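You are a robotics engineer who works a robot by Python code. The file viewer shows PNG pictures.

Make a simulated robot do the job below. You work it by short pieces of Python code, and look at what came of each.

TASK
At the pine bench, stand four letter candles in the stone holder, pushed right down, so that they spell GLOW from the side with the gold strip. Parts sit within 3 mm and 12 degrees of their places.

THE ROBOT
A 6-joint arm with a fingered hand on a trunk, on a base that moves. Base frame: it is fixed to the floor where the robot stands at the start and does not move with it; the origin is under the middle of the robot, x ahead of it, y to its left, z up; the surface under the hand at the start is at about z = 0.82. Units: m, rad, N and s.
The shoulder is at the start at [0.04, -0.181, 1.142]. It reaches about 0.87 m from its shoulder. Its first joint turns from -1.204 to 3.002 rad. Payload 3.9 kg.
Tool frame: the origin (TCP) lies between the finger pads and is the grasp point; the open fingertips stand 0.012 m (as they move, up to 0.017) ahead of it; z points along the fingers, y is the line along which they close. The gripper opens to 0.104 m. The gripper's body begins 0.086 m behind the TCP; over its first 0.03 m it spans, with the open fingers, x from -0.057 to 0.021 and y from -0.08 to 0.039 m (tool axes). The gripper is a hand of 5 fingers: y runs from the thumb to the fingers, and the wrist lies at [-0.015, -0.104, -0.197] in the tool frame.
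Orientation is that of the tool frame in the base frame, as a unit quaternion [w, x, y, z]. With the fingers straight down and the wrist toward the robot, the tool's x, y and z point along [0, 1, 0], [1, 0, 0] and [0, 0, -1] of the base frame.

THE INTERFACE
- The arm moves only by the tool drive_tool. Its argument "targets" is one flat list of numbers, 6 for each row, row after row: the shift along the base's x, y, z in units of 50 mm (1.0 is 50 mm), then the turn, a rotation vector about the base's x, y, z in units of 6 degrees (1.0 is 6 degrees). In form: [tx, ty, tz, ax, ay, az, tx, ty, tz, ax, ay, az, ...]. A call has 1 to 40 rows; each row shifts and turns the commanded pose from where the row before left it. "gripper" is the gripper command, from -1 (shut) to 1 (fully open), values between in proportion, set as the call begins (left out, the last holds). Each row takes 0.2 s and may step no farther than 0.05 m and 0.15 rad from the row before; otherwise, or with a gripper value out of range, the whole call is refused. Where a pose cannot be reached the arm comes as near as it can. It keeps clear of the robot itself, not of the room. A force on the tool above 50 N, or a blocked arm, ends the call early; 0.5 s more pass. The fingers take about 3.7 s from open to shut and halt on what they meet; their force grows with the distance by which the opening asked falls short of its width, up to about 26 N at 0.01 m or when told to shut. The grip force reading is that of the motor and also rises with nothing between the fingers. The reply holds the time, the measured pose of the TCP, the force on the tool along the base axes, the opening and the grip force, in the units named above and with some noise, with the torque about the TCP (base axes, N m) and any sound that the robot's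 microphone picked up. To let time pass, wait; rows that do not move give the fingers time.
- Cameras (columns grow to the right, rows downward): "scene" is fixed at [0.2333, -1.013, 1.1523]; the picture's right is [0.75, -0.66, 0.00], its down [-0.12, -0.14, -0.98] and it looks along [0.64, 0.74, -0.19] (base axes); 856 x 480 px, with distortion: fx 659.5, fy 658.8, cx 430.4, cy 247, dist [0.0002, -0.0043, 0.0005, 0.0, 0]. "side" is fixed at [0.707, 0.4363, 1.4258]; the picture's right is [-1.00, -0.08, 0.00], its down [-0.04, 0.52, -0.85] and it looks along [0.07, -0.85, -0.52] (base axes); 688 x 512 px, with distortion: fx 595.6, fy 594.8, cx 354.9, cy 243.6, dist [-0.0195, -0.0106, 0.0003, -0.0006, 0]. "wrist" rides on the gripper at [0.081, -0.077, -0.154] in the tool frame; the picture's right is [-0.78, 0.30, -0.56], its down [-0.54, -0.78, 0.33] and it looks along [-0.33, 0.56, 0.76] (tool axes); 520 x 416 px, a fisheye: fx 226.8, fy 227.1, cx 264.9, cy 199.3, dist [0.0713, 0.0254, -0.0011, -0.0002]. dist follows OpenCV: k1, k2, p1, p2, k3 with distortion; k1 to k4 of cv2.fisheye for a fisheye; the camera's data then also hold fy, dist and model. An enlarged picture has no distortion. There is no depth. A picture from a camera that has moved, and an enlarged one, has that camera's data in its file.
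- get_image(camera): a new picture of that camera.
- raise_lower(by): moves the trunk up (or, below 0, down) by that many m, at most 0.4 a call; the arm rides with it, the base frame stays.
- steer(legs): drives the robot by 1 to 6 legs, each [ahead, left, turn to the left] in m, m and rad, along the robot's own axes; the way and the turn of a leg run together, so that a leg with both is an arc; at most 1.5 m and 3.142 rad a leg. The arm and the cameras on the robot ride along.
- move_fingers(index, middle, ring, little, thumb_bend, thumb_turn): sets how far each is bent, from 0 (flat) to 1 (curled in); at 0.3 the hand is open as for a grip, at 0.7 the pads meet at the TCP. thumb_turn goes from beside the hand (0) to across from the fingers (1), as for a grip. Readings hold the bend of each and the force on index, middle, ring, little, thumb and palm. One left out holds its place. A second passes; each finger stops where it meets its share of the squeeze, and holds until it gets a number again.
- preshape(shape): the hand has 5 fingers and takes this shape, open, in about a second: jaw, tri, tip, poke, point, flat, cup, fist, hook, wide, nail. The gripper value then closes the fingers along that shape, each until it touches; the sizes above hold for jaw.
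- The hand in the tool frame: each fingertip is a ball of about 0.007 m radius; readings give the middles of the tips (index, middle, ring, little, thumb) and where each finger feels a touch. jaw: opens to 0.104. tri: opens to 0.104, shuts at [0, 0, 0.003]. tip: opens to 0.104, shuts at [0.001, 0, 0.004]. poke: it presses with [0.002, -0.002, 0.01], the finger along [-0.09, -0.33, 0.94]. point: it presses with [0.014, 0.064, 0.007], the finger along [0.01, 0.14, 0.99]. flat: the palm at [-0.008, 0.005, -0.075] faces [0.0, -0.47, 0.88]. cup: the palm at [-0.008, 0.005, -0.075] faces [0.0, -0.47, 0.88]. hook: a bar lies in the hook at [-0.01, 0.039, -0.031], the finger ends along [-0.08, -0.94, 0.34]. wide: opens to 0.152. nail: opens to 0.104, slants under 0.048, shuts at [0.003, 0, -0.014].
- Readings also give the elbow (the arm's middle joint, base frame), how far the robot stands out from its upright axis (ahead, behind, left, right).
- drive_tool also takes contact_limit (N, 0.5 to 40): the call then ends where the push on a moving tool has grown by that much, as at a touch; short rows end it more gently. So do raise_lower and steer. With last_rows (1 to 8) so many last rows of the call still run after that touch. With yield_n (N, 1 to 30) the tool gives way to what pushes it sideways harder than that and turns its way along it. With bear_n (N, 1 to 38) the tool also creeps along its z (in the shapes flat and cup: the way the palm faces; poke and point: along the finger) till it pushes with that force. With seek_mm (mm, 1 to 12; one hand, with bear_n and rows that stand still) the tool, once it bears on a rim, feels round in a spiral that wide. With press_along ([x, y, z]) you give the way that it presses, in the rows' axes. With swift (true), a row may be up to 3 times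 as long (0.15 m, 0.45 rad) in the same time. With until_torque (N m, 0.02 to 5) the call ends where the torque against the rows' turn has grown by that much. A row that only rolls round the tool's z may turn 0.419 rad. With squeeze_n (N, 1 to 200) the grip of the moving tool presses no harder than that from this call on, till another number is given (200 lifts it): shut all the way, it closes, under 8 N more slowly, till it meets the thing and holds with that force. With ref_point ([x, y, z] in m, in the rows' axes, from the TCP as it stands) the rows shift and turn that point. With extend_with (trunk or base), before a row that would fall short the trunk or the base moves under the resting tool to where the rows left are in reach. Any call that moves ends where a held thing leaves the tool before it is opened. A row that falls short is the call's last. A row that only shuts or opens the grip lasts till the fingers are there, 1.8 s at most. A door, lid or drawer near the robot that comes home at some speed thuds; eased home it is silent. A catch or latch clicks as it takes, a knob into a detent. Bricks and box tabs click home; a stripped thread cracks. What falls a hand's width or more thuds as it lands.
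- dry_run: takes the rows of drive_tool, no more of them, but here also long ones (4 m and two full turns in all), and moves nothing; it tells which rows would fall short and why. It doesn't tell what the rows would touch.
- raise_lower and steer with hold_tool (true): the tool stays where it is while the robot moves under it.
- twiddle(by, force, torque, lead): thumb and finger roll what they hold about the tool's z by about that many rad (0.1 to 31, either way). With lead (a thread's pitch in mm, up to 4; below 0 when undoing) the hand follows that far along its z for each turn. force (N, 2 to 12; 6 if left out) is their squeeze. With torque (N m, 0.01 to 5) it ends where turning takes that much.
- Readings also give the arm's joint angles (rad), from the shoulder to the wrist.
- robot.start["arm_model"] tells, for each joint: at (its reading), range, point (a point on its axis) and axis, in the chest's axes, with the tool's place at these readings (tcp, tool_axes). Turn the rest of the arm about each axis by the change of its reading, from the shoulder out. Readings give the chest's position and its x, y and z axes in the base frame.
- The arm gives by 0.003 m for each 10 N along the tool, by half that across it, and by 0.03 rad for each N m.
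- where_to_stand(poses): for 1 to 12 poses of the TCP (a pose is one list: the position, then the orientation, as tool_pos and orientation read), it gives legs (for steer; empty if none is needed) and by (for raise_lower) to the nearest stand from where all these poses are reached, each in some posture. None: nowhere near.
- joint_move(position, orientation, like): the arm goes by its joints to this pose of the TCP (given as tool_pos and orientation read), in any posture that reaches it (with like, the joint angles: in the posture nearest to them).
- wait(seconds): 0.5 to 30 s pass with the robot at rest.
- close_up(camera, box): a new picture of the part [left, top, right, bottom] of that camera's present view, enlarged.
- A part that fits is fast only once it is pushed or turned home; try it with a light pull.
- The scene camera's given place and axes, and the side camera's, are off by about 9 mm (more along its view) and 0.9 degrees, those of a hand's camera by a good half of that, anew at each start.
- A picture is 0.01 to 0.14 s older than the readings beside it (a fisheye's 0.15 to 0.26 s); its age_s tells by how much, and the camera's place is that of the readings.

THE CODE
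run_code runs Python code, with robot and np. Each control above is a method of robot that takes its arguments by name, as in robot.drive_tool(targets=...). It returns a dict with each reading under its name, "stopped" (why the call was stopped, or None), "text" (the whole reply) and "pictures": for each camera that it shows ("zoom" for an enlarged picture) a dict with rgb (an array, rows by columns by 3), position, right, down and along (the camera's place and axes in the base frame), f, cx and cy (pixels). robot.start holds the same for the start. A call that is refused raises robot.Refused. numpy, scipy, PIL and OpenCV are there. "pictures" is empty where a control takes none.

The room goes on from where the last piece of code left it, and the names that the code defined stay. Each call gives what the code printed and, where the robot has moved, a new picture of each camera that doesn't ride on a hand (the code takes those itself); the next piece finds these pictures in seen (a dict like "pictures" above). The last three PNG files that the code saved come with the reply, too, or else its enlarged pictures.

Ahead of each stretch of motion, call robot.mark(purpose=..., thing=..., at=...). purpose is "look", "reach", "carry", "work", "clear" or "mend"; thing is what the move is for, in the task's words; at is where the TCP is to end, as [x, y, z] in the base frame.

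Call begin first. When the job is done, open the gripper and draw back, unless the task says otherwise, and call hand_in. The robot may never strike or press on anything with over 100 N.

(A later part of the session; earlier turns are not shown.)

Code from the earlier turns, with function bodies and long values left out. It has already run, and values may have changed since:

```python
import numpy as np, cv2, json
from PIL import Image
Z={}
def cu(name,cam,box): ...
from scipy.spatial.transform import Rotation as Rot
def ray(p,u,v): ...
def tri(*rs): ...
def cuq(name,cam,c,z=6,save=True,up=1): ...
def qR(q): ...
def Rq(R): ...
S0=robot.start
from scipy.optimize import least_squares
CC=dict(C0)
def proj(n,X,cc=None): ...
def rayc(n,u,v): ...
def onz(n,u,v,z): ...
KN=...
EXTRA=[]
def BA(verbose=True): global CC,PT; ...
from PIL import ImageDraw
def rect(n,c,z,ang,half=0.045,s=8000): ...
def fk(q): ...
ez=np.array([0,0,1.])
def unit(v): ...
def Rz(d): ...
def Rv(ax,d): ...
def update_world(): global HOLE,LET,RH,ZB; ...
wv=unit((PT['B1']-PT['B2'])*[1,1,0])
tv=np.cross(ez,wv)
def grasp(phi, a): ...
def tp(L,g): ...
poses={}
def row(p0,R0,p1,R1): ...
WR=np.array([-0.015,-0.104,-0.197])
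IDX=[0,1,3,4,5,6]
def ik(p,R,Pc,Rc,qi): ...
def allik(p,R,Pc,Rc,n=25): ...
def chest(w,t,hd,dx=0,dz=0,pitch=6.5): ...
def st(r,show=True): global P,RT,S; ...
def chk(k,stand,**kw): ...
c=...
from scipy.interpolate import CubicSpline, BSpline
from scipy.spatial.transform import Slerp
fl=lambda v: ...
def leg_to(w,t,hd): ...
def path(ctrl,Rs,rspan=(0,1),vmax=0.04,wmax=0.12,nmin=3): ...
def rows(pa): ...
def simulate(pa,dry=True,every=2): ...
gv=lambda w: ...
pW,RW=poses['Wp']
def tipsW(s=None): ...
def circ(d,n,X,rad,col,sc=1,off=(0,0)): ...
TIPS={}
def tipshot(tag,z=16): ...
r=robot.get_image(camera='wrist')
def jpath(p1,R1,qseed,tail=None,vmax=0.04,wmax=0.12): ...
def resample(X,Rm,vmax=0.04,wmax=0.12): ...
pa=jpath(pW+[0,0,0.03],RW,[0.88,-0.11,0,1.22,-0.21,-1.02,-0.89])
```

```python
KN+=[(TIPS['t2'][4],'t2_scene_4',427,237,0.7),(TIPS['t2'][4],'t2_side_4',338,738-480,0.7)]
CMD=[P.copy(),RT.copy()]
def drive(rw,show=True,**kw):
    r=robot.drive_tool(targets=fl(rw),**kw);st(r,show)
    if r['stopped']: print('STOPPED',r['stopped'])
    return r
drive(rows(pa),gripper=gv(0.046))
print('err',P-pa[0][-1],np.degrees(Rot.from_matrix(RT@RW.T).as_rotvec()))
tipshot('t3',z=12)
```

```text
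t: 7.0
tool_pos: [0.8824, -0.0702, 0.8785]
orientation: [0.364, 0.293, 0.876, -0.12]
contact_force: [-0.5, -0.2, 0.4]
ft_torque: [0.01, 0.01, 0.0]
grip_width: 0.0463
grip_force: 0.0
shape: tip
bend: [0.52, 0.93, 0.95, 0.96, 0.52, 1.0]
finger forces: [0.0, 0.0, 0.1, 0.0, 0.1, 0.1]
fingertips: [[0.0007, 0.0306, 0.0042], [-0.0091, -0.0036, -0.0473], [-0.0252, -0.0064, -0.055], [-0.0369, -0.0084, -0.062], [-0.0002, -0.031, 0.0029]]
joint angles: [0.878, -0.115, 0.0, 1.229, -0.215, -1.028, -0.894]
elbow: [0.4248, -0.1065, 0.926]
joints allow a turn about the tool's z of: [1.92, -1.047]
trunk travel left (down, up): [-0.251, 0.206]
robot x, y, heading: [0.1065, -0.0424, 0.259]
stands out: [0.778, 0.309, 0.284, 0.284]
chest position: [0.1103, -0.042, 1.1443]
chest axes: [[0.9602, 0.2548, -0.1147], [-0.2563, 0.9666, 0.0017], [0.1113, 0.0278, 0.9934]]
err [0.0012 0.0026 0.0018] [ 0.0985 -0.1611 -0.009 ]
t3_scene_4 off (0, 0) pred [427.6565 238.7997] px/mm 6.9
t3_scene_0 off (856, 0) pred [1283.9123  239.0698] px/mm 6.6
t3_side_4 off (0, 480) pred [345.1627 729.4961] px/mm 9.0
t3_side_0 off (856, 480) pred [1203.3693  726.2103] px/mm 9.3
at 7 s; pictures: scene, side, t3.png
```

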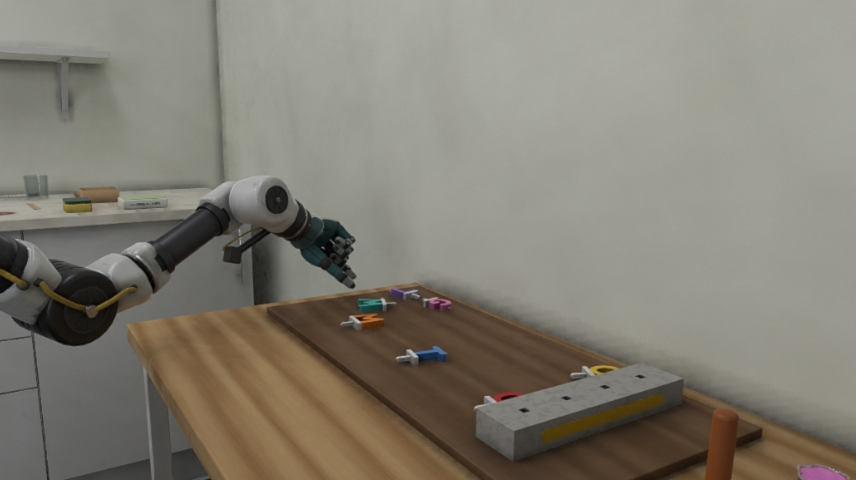

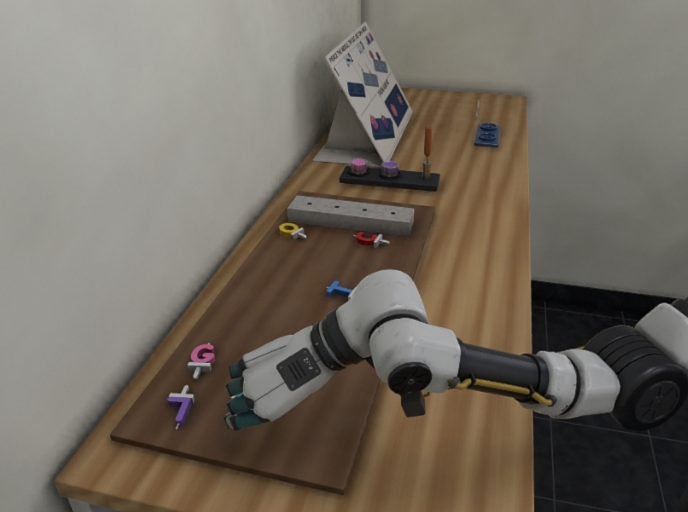

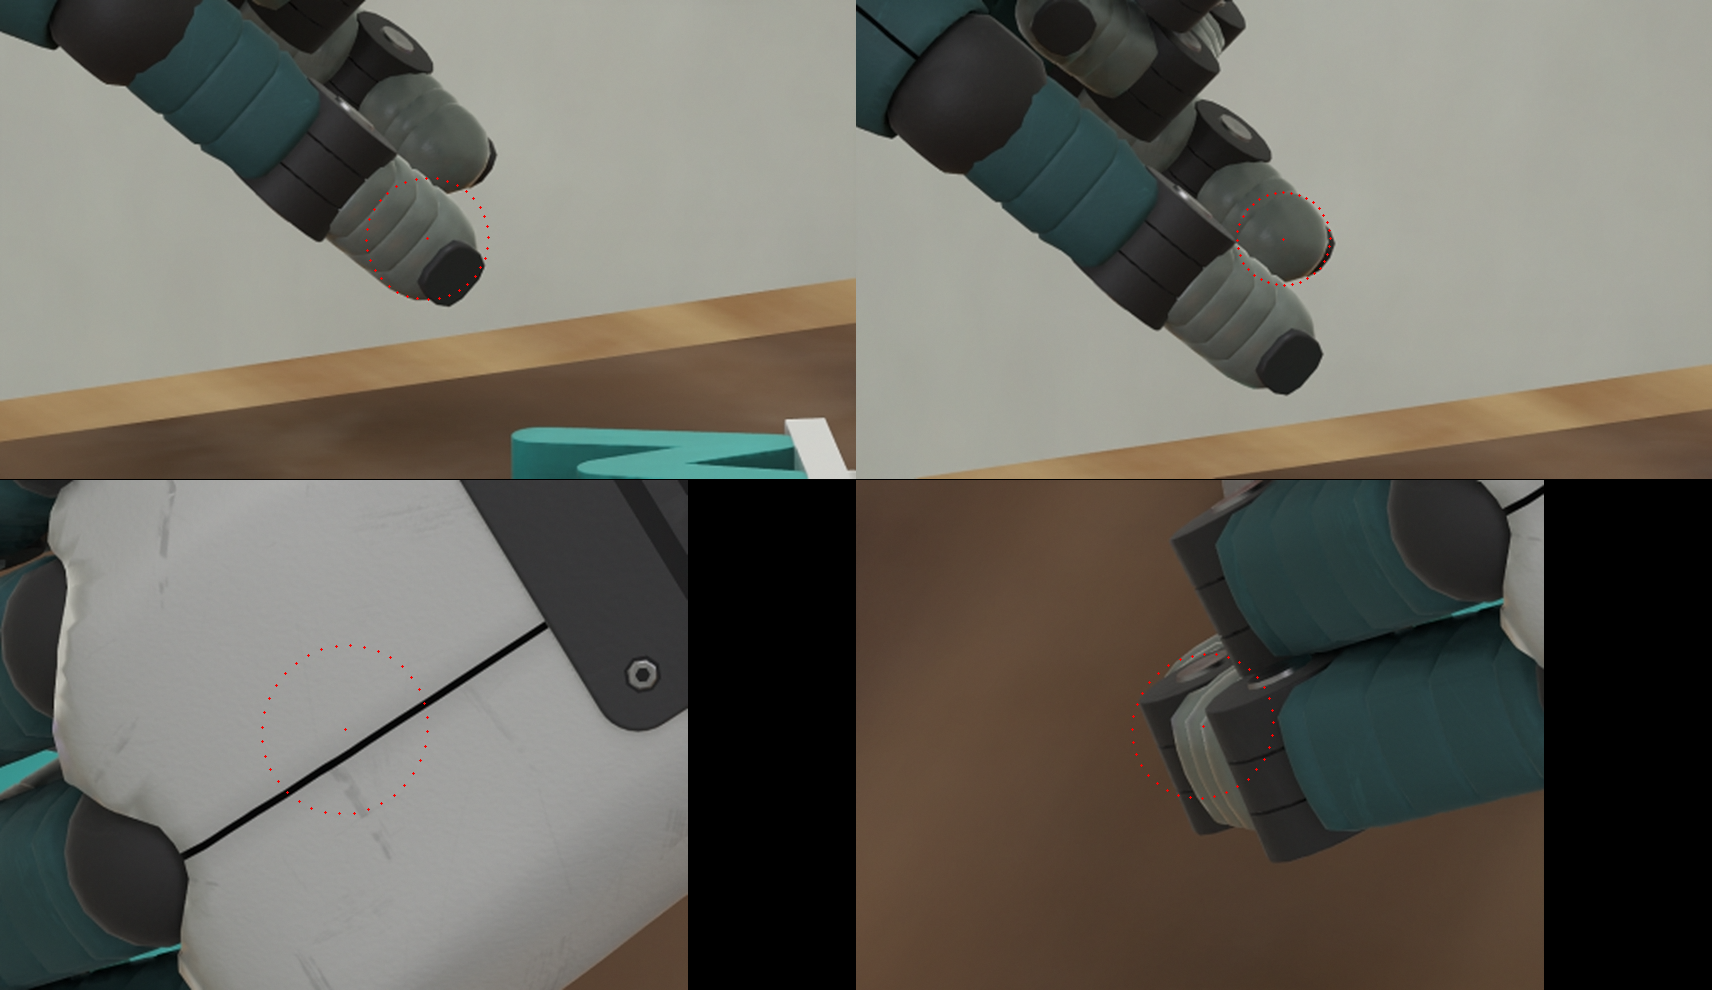

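```python
KN+=[(TIPS['t3'][4],'t3_scene_4',424,243,0.7),(TIPS['t3'][0],'t3_scene_0',1283-856,238,0.7)]
S3=S
BA(False);update_world()
print(LET['W'][0],ZB,HOLE['W'])
def outline(k):
    th=np.linspace(0,2*np.pi,40)
    bw=0.0208 if k=='W' else 0.0158
    L=[np.array([[-bw,0],[bw,0],[bw,0.006],[-bw,0.006],[-bw,0]])]
    if k in 'OG': L.append(np.c_[0.0172*np.cos(th),0.026+0.0202*np.sin(th)])
    if k=='L': L.append(np.array([[-0.0142,0.008],[-0.0142,0.042],[-0.01,0.0462],[-0.0058,0.042],[-0.0058,0.0143],[0.0116,0.0143],[0.0158,0.01]]))
    if k=='W':
        h=np.array([[0.0133,0.006],[0.023,0.041],[0.0218,0.045],[0.0188,0.0462],[0.0148,0.0432],[0.0092,0.0222],[0.0038,0.0358],[0,0.0382]]);L+=[h,h*[-1,1]]
    out=[np.c_[l,np.full(len(l),0.006)] for l in L]
    out.append(np.c_[L[0],np.full(5,-0.006)])
    for s in(-1,1): out.append(np.array([[-0.00275,0,s*0.00275],[-0.00275,-0.0168,s*0.00275],[-0.0013,-0.02,s*0.0013],[0.0013,-0.02,s*0.0013],[0.00275,-0.0168,s*0.00275],[0.00275,0,s*0.00275]]))
    return out
def drawL(d,n,k,L,sc=1,off=(0,0),col=(255,0,0)):
    for l in outline(k):
        d.line([tuple(x) for x in proj(n,L[0]+l@L[1].T)*sc+off],fill=col)
def wshot(name,c=(262,240),z=3.2):
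    p=cuq(name,'wrist',c,z=z,save=False);p['cam']=name
    M=np.array([p['right'],p['down'],p['along']]).T;CC[name]=(np.array(p['position']),M)
    return p
p=wshot('w3',c=(255,250))
im=Image.fromarray(p['rgb']).resize((p['rgb'].shape[1]*2,p['rgb'].shape[0]*2),Image.BICUBIC);d=ImageDraw.Draw(im)
drawL(d,'w3','W',LET['W'],2);T=tipsW();circ(d,'w3',T[4],0.0085,(255,255,0),2);circ(d,'w3',T[0],0.007,(255,255,0),2)
im.save('w3.png')
```

```text
[ 0.8966 -0.0847  0.8379] 0.8318517680966829 [ 0.8941 -0.6351  0.8634]
at 7 s; pictures: w3.png
```

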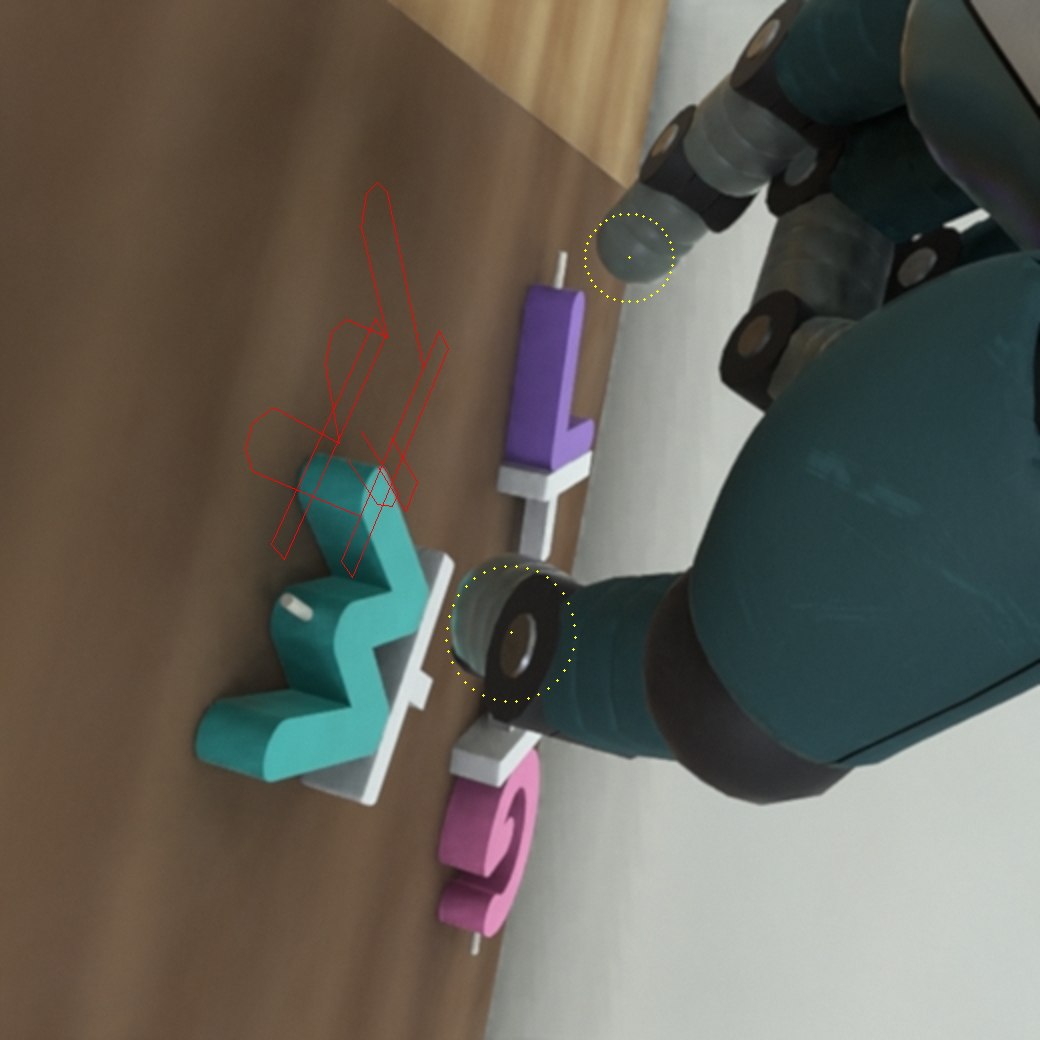

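```python
p=cuq('Wc2','scene',(377,305),z=12,up=2)
p=cuq('c1b','scene',(395,305),z=6,save=False)
im=Image.fromarray(p['rgb']).resize((1712,958),Image.BICUBIC);d=ImageDraw.Draw(im)
for k in 'WLG': drawL(d,'c1b',k,LET[k],2)
im.save('c1b.png')
```

```text
at 7 s; pictures: Wc2.png, c1b.png
```

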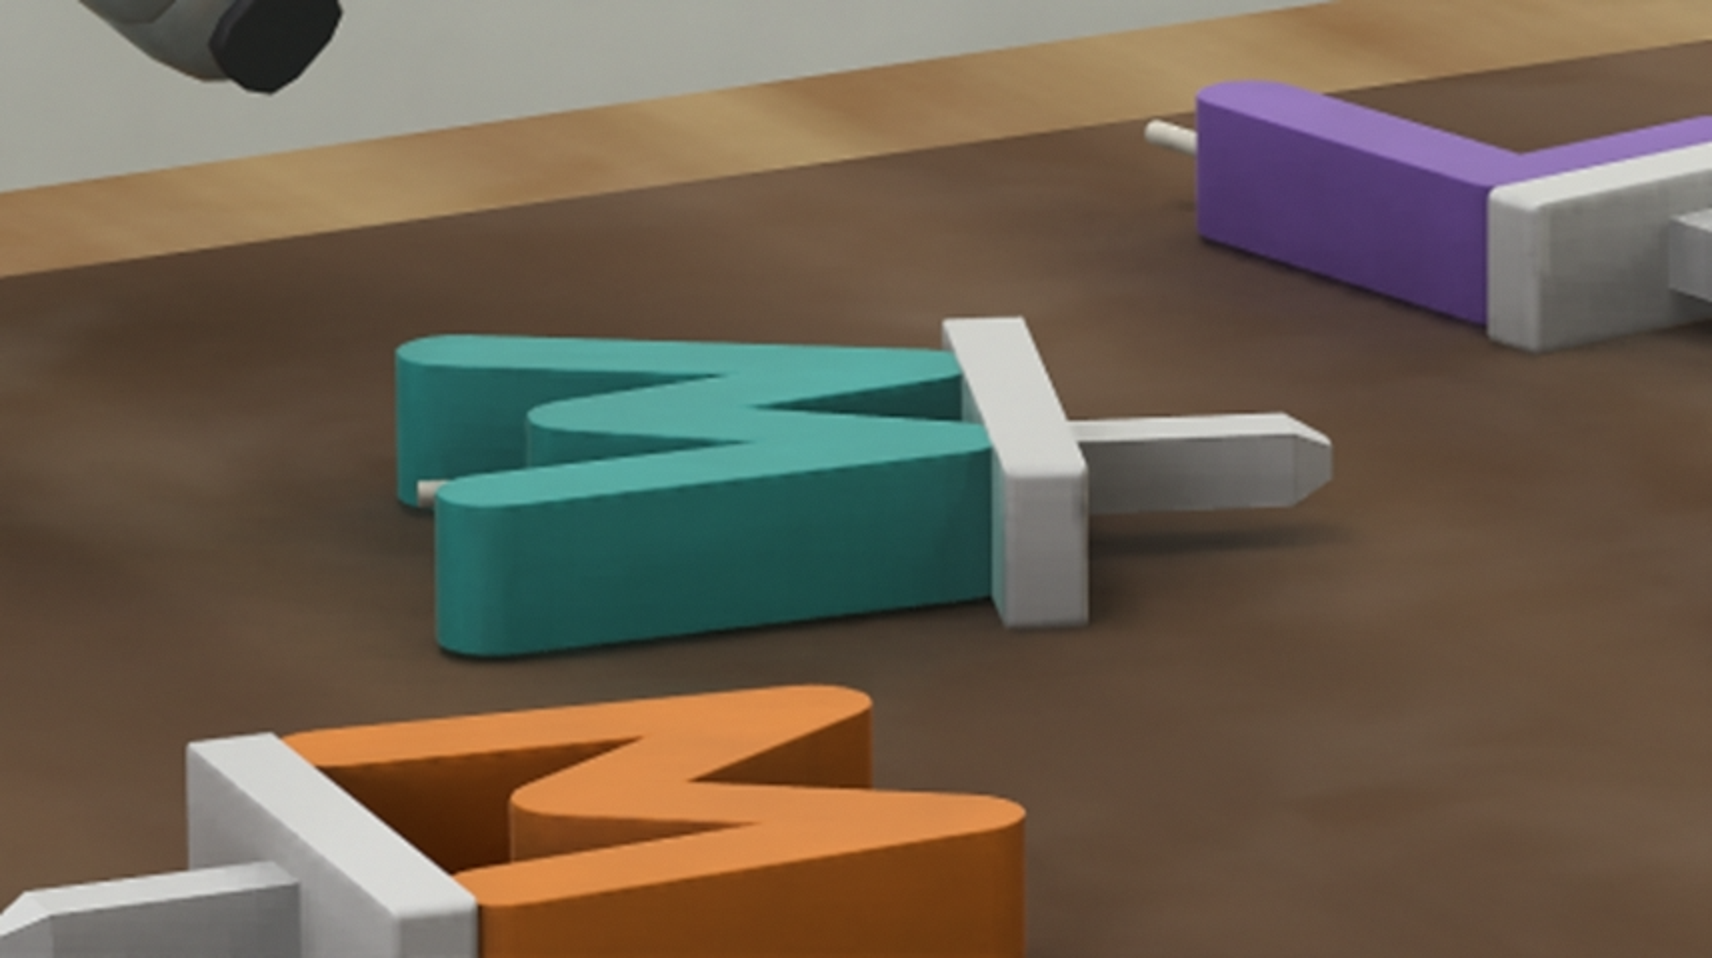

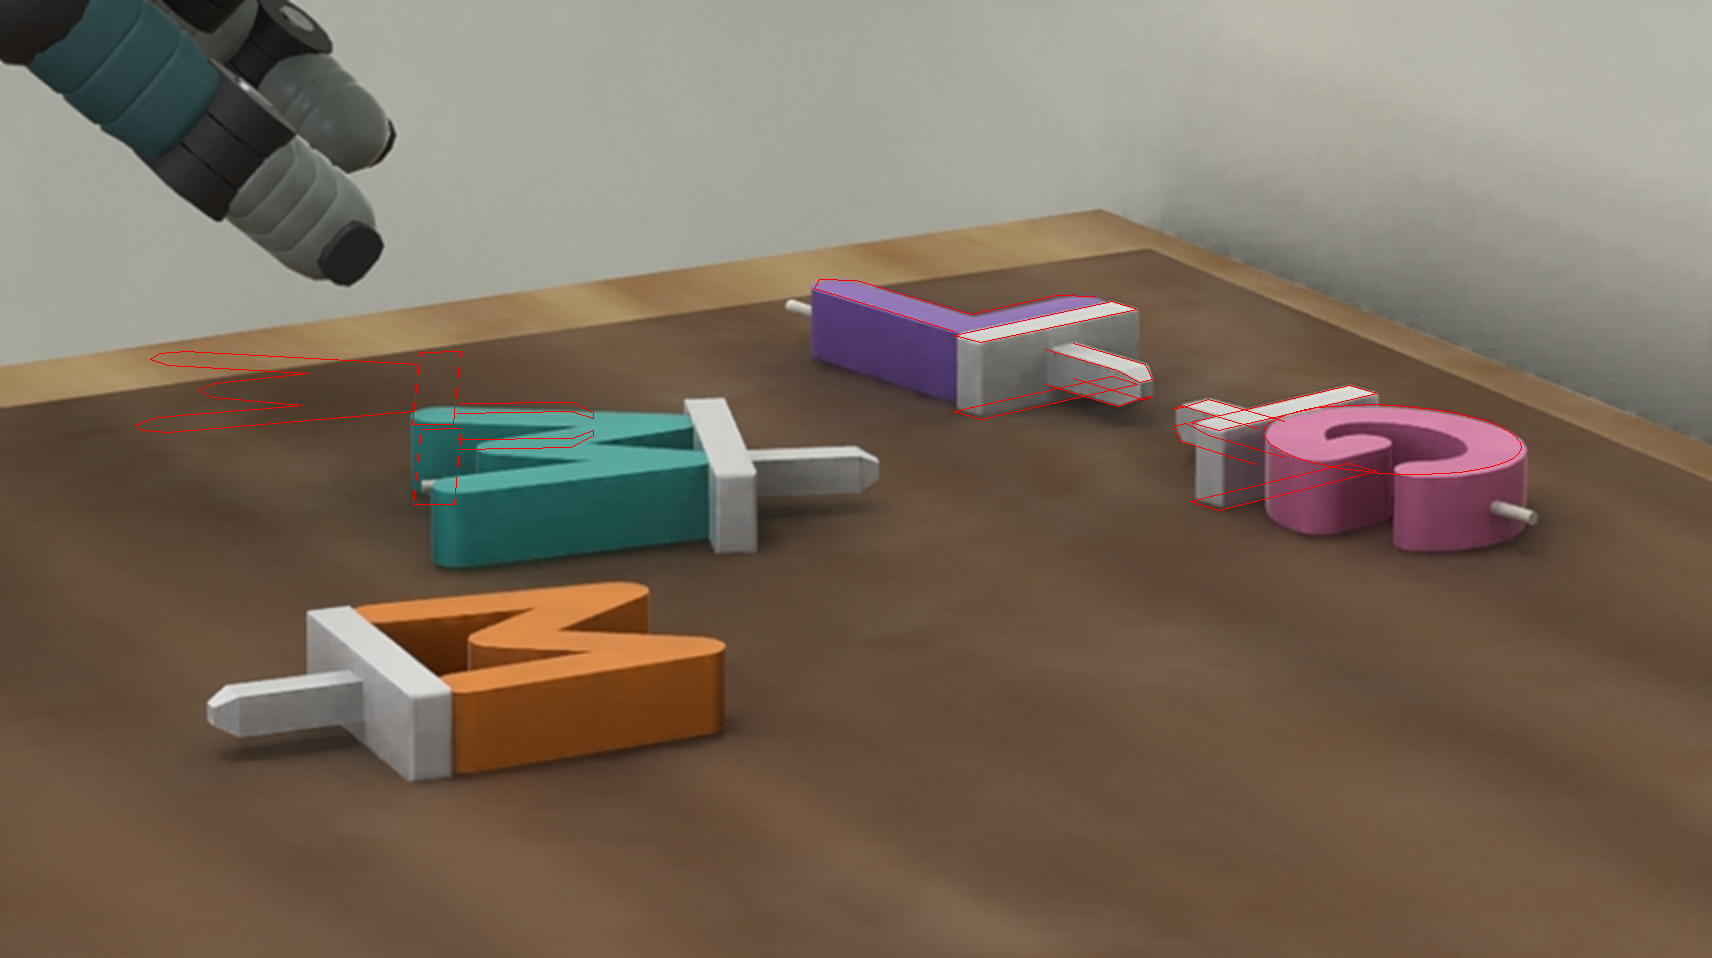

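```python
def fitL(L0,obs,planar=False,prior=None):
    def mk(x):
        if planar: return L0[0]+[x[0],x[1],0],Rz(np.degrees(x[2]))@L0[1]
        return L0[0]+x[:3],Rot.from_rotvec(x[3:]).as_matrix()@L0[1]
    def res(x):
        o,R=mk(x);r=[]
        for n,X,uv in obs:
            Xw=o+R@(np.array(X)/1000);r+=list((proj(n,Xw)-uv)/Z[n]['f']*np.linalg.norm(Xw-CC[Z[n]['cam']][0])*1000)
        if prior is not None: r+=list(x/prior*0.2)
        return r
    s=least_squares(res,np.zeros(3 if planar else 6),x_scale=0.01);print('fit',s.x,'res mm',np.round(s.fun,2))
    return mk(s.x)
h2=lambda u,v:np.array([u/2-0.25,v/2-0.25])
W_old=LET['W']
LW=fitL(LET['W'],[('Wc2',(20.8,0,6),h2(1024,317)),('Wc2',(20.8,6,6),h2(941,319)),('Wc2',(-20.8,0,6),h2(1088,470)),('Wc2',(-20.8,6,6),h2(1004,473)),('Wc2',(-20.8,0,-6),h2(1089,626)),('Wc2',(-20.8,6,-6),h2(1005,629)),('Wc2',(0,-20,0),h2(1330,458)),('Wc2',(0,46,0),h2(417,493))],planar=True)
print(LW[0],np.degrees(np.arctan2(LW[1][1,0],LW[1][0,0])))
Lw=lambda L,X:L[0]+L[1]@(np.array(X)/1000)
T=tipsW()
wobs=[(Lw(LW,(20.8,0,6)),h2(456,560)),(Lw(LW,(-20.8,0,6)),h2(378,803)),(Lw(LW,(-20.8,6,-6)),h2(302,783)),(Lw(LW,(0,46,0)),h2(288,601)),(Lw(LW,(9.2,22.2,6)),h2(389,589)),(Lw(LW,(-9.2,22.2,6)),h2(345,702)),(Lw(LW,(0,22.4,6)),h2(373,649)),
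 (PT['Lwick'],h2(563,253)),(PT['Gwick'],h2(474,954)),(Lw(LET['L'],(-15.8,0,6)),h2(545,503)),(Lw(LET['L'],(-15.8,6,-6)),h2(499,463)),(Lw(LET['G'],(15.8,6,6)),h2(500,786)),(Lw(LET['G'],(15.8,6,-6)),h2(450,774)),(T[0],h2(638,243)),(T[4],h2(512,618))]
o_,R_=CC['w3']
def res(x):
    cc={'w3':(o_+RT@x[:3],Rot.from_rotvec(RT@x[3:6]).as_matrix()@R_)}
    r=[]
    for i,(X,uv) in enumerate(wobs):
        Xw=X+(x[6:9] if i<len(wobs)-2 else 0)
        r+=list((proj('w3',Xw,cc)-uv)/Z['w3']['f']*np.linalg.norm(X-o_)*1000/(0.3 if i<len(wobs)-2 else 0.6))
    return np.r_[r,x[:3]/0.003,x[3:6]/0.006,x[6:9]/0.0015]
s=least_squares(res,np.zeros(9),x_scale=0.01);print(s.x,s.fun.round(1))
WCAL=s.x[:6].copy()
```

```text
fit [ 0.0161 -0.0474  0.1003] res mm [-0.05 -0.13  0.08 -0.03 -0.02 -0.28 -0.03 -0.25 -0.03  0.21 -0.03  0.25 -0.03  0.01  0.1   0.22]
[ 0.9127 -0.1321  0.8379] 58.790309097255914
[-0.0022  0.0003  0.002   0.0069  0.0065  0.0057  0.      0.0032  0.0002] [-0.8  0.5 -2.4  0.7 -2.8 -2.6 -1.9 -1.3  3.   0.8  5.1  2.4  0.6 -1.3 -0.1 -0.5  1.9 -1.2  0.3  0.3 -0.7  1.6 -0.8  2.  -1.5 -0.7 -0.9 -0.7  1.1  0.  -0.7
  0.1  0.7  1.2  1.1  1.   0.   2.1  0.2]
at 7 s; pictures: none, as the robot has not moved
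```

```python
LET_FIX={'W':LW}
def wshot(name,c=(262,240),z=3.2):
    p=cuq(name,'wrist',c,z=z,save=False);p['cam']=name;p['RT']=RT.copy();p['P']=P.copy()
    setw(name);return p
def setw(name,cal=None,cc=None):
    cal=WCAL if cal is None else cal;p=Z[name]
    M=np.array([p['right'],p['down'],p['along']]).T
    (CC if cc is None else cc)[name]=(np.array(p['position'])+p['RT']@cal[:3],Rot.from_rotvec(p['RT']@cal[3:6]).as_matrix()@M)
def show(n,sc=2,Ls=(),tips=False,fn=None):
    p=Z[n];im=Image.fromarray(p['rgb']).resize((p['rgb'].shape[1]*sc,p['rgb'].shape[0]*sc),Image.BICUBIC);d=ImageDraw.Draw(im);off=((sc-1)/2,)*2
    for k,L in Ls: drawL(d,n,k,L,sc,off)
    if tips:
        T=tipsW();circ(d,n,T[4],0.0083,(255,255,0),sc,off);circ(d,n,T[0],0.0066,(255,255,0),sc,off)
    im.save((fn or n)+'.png');return im
wshot('w3b',c=(232,263),z=6);show('w3b',2)
wshot('w3c',c=(255,250),z=3.2);show('w3c',3,[('W',LW),('L',LET['L']),('G',LET['G'])],True)
print(Z['w3b']['position'],Z['w3']['position'],RT.T@(Z['w3']['position']-P))
```

```text
[ 0.7019 -0.0332  0.9297] [ 0.7019 -0.0332  0.9297] [ 0.0812 -0.0787 -0.1542]
at 7 s; pictures: w3b.png, w3c.png
```

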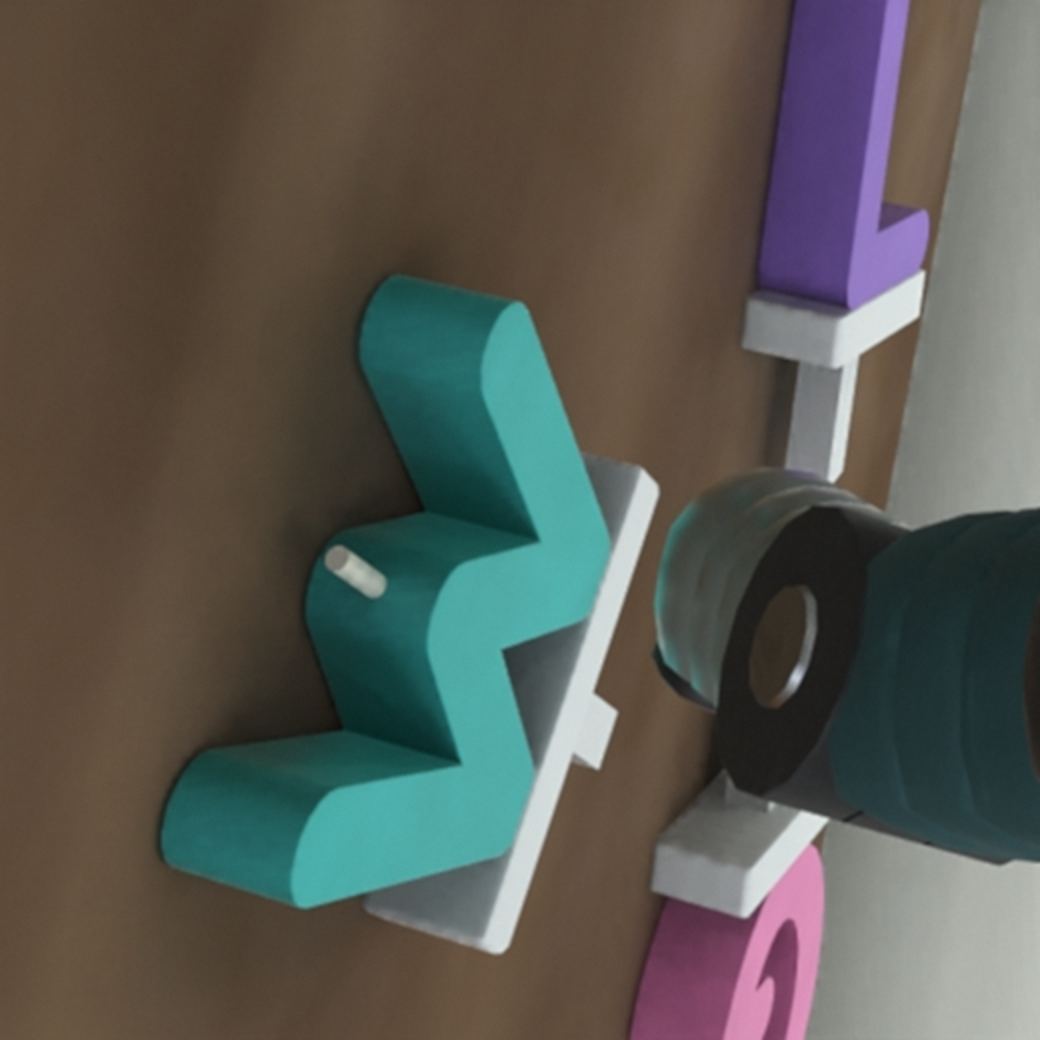

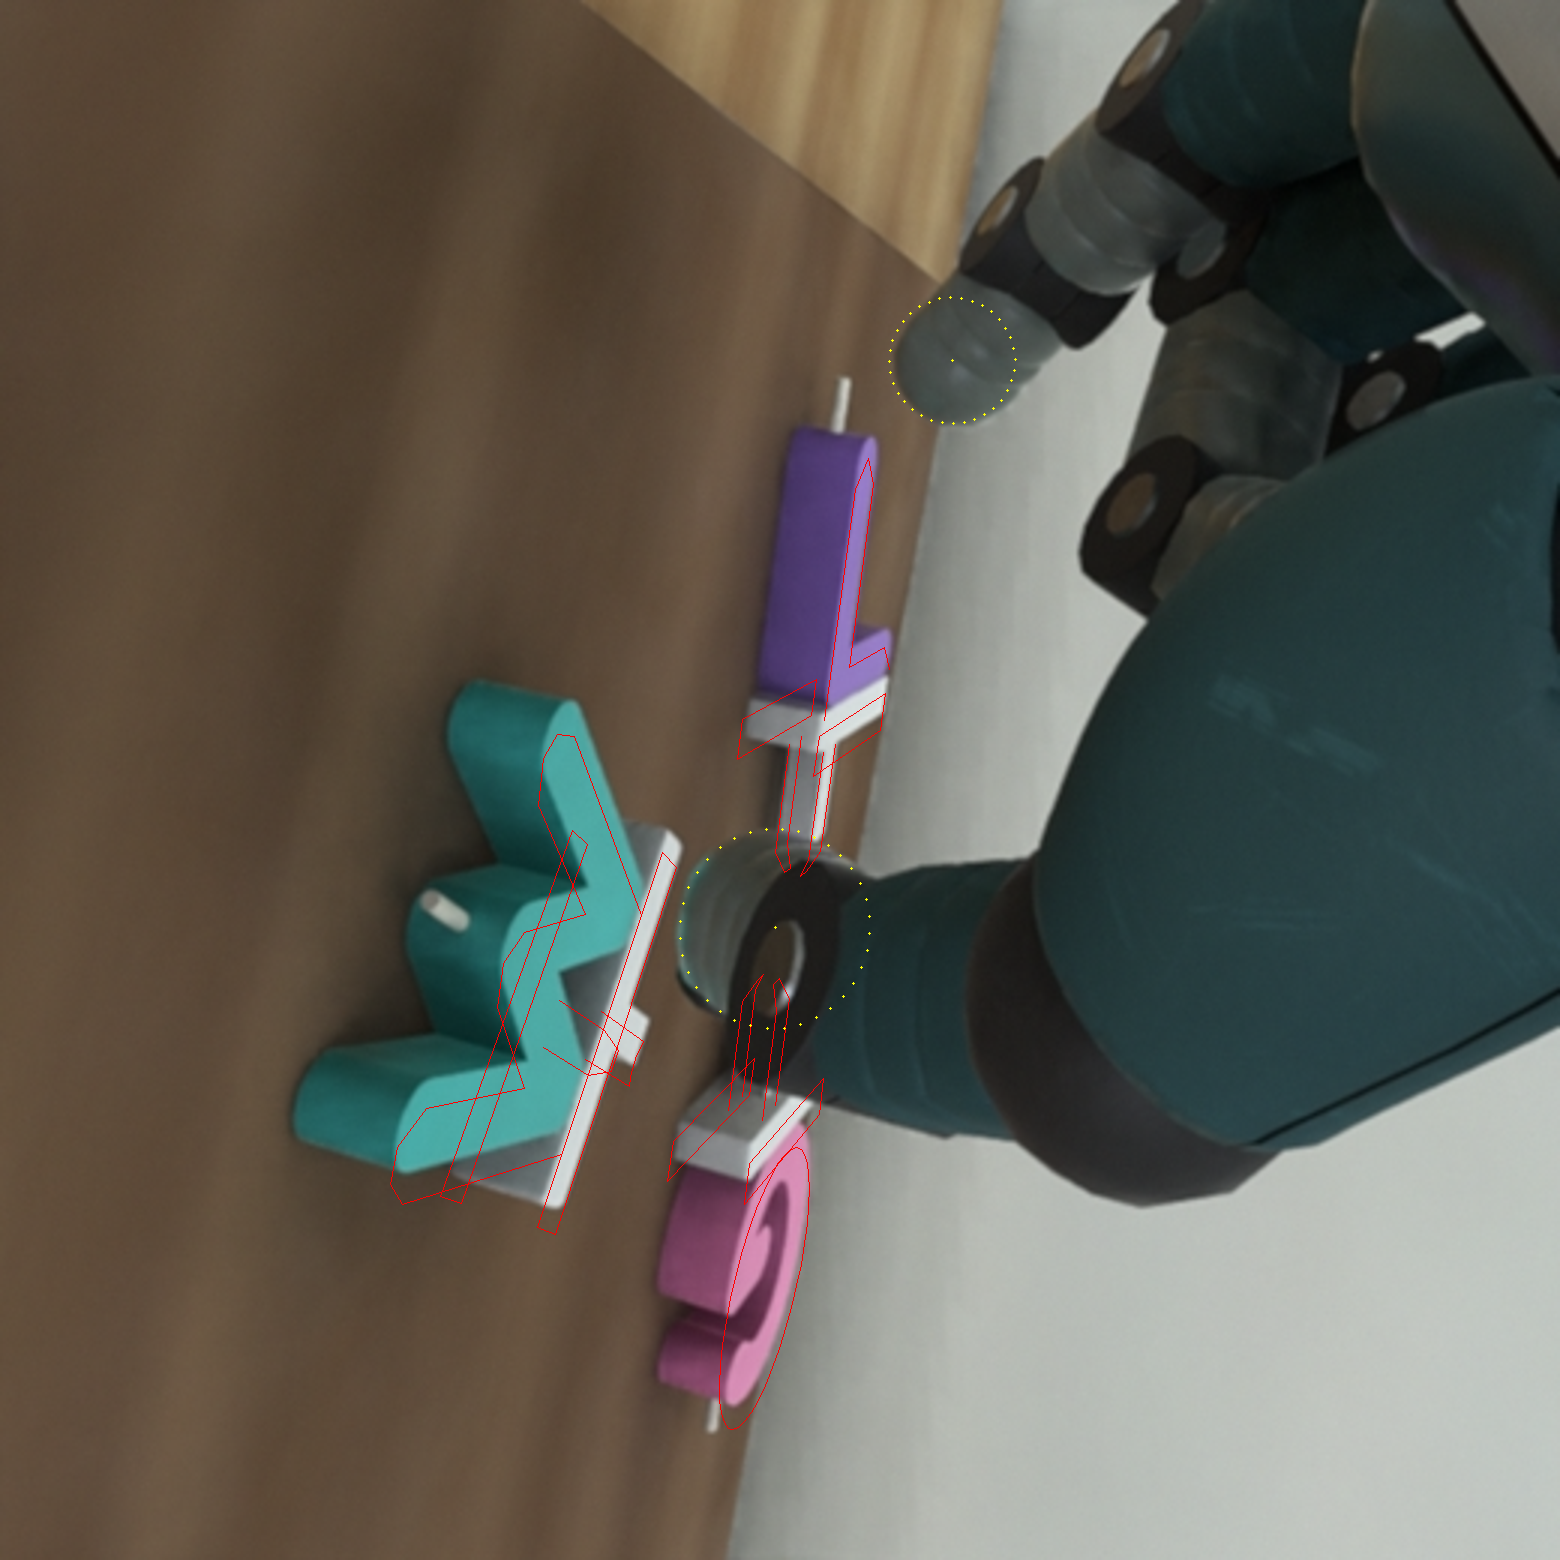

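```python
p=cuq('Pl3','side',(299,369),z=9,up=2)
Image.fromarray(Z['Wr']['rgb'][260:380,290:450]).resize((1280,960),Image.BICUBIC).save('Pl1.png')
```

```text
at 7 s; pictures: Pl3.png, Pl1.png
```

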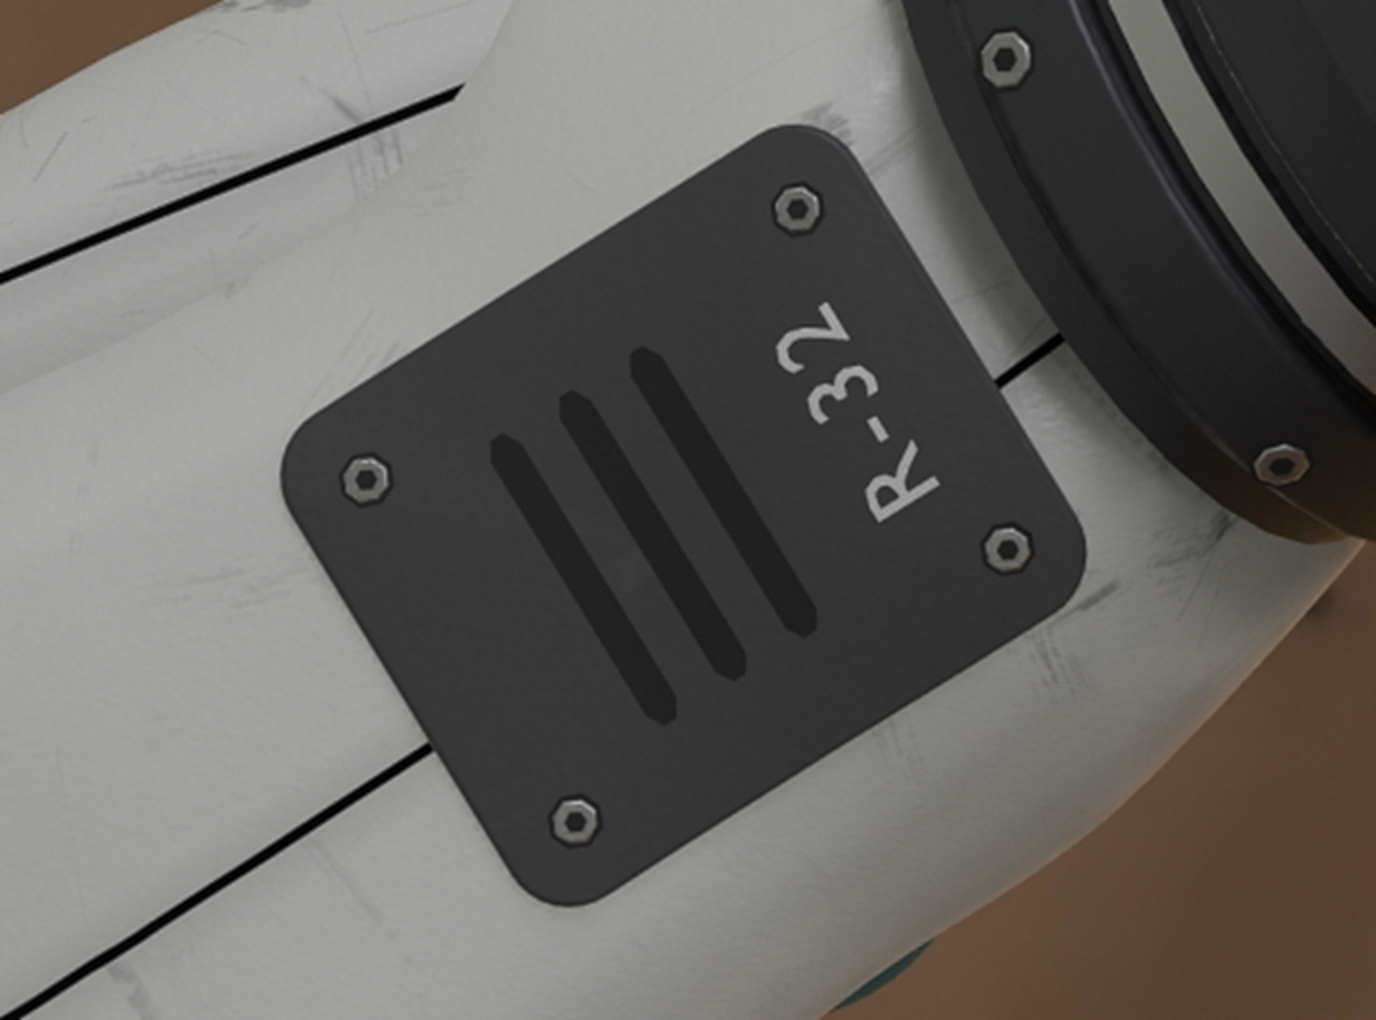

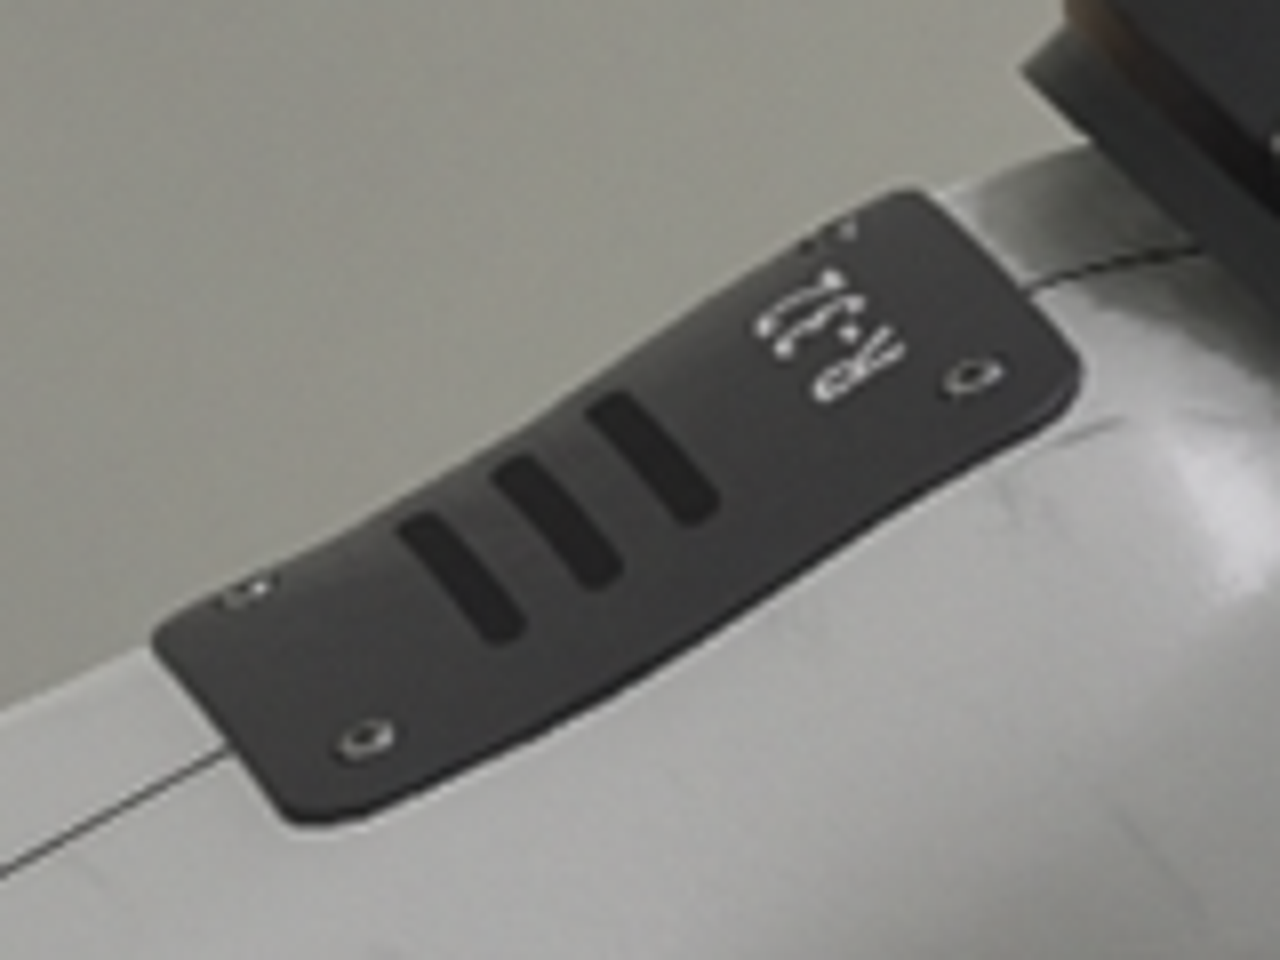

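```python
def rayt(n,uv,s,cc=None):
    p=Z[n];o,R=(cc or CC)[p['cam']]
    d=unit(R@np.array([(uv[0]-p['cx'])/p['f'],(uv[1]-p['cy'])/p['f'],1]));Rt=qR(s['orientation'])
    return Rt.T@(o-np.array(s['tool_pos'])),Rt.T@d
h8=lambda u,v:np.array([290+(u+0.5)/8-0.5,260+(v+0.5)/8-0.5])
SCR=[[('Wr',h8(367,738),S0),('Pl3',h2(576,821),S3)],[('Wr',h8(973,376),S0),('Pl3',h2(1008,549),S3)],[('Wr',h8(249,591),S0),('Pl3',h2(366,479),S3)],[('Wr',h8(828,235),S0),('Pl3',h2(797,208),S3)]]
def scr(Pp,cc):
    r=[]
    for ob in SCR:
        rs=[rayt(*o,cc) for o in ob];x,_=tri(*rs)
        for o,d in rs: r+=list(np.cross(x-o,d)/0.0007)
    return r
for ob in SCR:
    rs=[rayt(*o) for o in ob];n=unit(np.cross(rs[0][1],rs[1][1]));print(tri(*rs)[0],n,(rs[1][0]-rs[0][0])@n)
EXTRA[:]=[scr]
keep=dict(CC)
_BA=BA
def BA(v=False):
    global CC
    k=dict(CC);_BA(v);k.update(CC);CC=k
BA(True);update_world()
Wobs=[('Wc2',(20.8,0,6),h2(1024,317)),('Wc2',(20.8,6,6),h2(941,319)),('Wc2',(-20.8,0,6),h2(1088,470)),('Wc2',(-20.8,6,6),h2(1004,473)),('Wc2',(-20.8,0,-6),h2(1089,626)),('Wc2',(-20.8,6,-6),h2(1005,629)),('Wc2',(0,-20,0),h2(1330,458)),('Wc2',(0,46,0),h2(417,493))]
LW=fitL(LW,Wobs,planar=True);print(LW[0])
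Wwr=[('w3b',(9.2,22.2,6),h2(540,541)),('w3b',(-9.2,22.2,6),h2(461,761)),('w3b',(0,22.4,6),h2(502,650)),('w3b',(0,46,0),h2(337,557)),('w3b',(20.8,6,6),h2(642,466)),('w3b',(-20.8,6,6),h2(485,951)),('w3b',(-20.8,6,-6),h2(362,910))]
print(fitL(LW,Wobs+Wwr,planar=True)[0])
```

```text
[-0.0012 -0.0016 -0.115 ] [-0.1218  0.8739  0.4707] -0.0025647519664083983
[-0.0012 -0.0262 -0.1332] [-0.1396  0.8482  0.511 ] -0.002508476600804836
[-0.0253 -0.0017 -0.1148] [-0.1203  0.8762  0.4666] -0.0023729795025661574
[-0.0254 -0.026  -0.1332] [-0.1374  0.8512  0.5065] -0.0026545813983214115
cost 5.787274795392683 cam [ 0.0042  0.0009 -0.005  -0.0005 -0.0092 -0.0067  0.0012  0.005   0.0023  0.0012 -0.0028  0.0015]
h1 [ 0.7239 -0.6075  0.8629] [1.2547 1.5326 0.6171] [array([-0.01, -0.03]), array([-0.02,  0.  ])]
h2 [ 0.7811 -0.6167  0.8629] [1.3586 1.5078 0.6145] [array([0.04, 0.07]), array([-0.02, -0.05]), array([0.07, 0.01])]
h3 [ 0.8383 -0.6258  0.8629] [1.4798 1.5049 0.6216] [array([-0.02, -0.04]), array([-0.03,  0.02])]
h4 [ 0.8958 -0.6348  0.8629] [1.6058 1.4952 0.6252] [array([0.04, 0.04]), array([ 0.03, -0.07])]
cA [ 0.6817 -0.6314  0.8629] [1.2476 1.6128 0.624 ] [array([-0.14, -0.12]), array([-0.08,  0.04])]
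cB [ 0.6912 -0.572   0.8629] [1.122  1.4691 0.6091] [array([0.08, 0.02]), array([ 0.05, -0.03])]
cC [ 0.9377 -0.6113  0.8629] [1.6295 1.4442 0.6221] [array([-0.03,  0.03]), array([ 0.07, -0.01])]
cD [ 0.9281 -0.6704  0.863 ] [1.7596 1.5315 0.6336] [array([-0.03,  0.05]), array([0.03, 0.09])]
bB [ 0.6912 -0.572   0.8312] [1.1341 1.4762 0.6712] [array([-0.21,  0.01]), array([-0.08, -0.02])]
bC [ 0.9378 -0.6113  0.8313] [1.6397 1.4563 0.6805] [array([0.29, 0.48])]
bA [ 0.6817 -0.6314  0.8313] [1.258  1.6223 0.6824] [array([-0.24,  0.38])]
bD [ 0.9281 -0.6705  0.8312] [1.7718 1.5376 0.681 ] [array([-0.13,  0.  ])]
B1 [ 1.0641 -0.0462  0.8312] [1.0218 1.3303 0.6662] [array([-0.07, -0.13]), array([-0.12, -0.03])]
B2 [0.7602 0.0079 0.8312] [0.6629 0.9655 0.6549] [array([0.03, 0.01]), array([ 0.02, -0.03])]
B3 [ 0.9389 -0.7564  0.8312] [2.0802 1.697  0.687 ] [array([ 0.15, -0.27]), array([ 0.01, -0.4 ])]
T1 [1.1079 0.0179 0.819 ] [1.11   1.485  0.8648] [array([-0.06, -0.07]), array([-0.08,  0.08])]
Opeg [ 0.8902 -0.5423  0.8369] [1.3889 1.3506 0.6574] [array([0.01, 0.01]), array([ 0.01, -0.01])]
Gwick [ 0.9865 -0.2214  0.8374] [1.0254 1.1908 0.7535] [array([-0.06, -0.07]), array([-0.07,  0.07])]
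Lwick [ 0.9798 -0.0581  0.8376] [0.8384 1.1994 0.7765] [array([0.06, 0.07]), array([ 0.08, -0.07])]
awl [ 0.6543 -0.8367  0.9607] [1.7859 2.1083 0.7421] [array([-0.08, -0.14]), array([-0.09,  0.12])]
Tc [0.4115 0.1641]
Fc [-0.6433  0.1902]
Fc [ 0.2483 -0.477 ]
Fc [-0.1056 -0.6553]
Fc [ 0.8949 -0.3235]
Td [-0.5685  0.3134]
Td [0.8394 0.3642]
t2_scene_4 [-0.0152  0.2927]
t2_side_4 [ 0.3945 -0.1225]
t3_scene_4 [ 0.2252 -0.4706]
t3_scene_0 [-0.1832  0.3302]
fit [0.0001 0.     0.0007] res mm [-0.05 -0.11  0.08 -0.02 -0.02 -0.29 -0.03 -0.25 -0.04  0.2  -0.03  0.24 -0.05  0.02  0.13  0.21]
[ 0.9129 -0.1321  0.8379]
fit [ 0.0013  0.002  -0.0068] res mm [-0.1  -0.72  0.04 -0.64 -0.37 -0.91 -0.36 -0.88 -0.38 -0.45 -0.36 -0.41 -0.27 -0.57  0.01 -0.51  0.7   0.58  0.81  0.71  0.62  0.48  0.13  0.39  0.33  0.64
  0.02 -0.29 -0.06 -0.09]
[ 0.9141 -0.1301  0.8379]
at 7 s; pictures: none, as the robot has not moved
```

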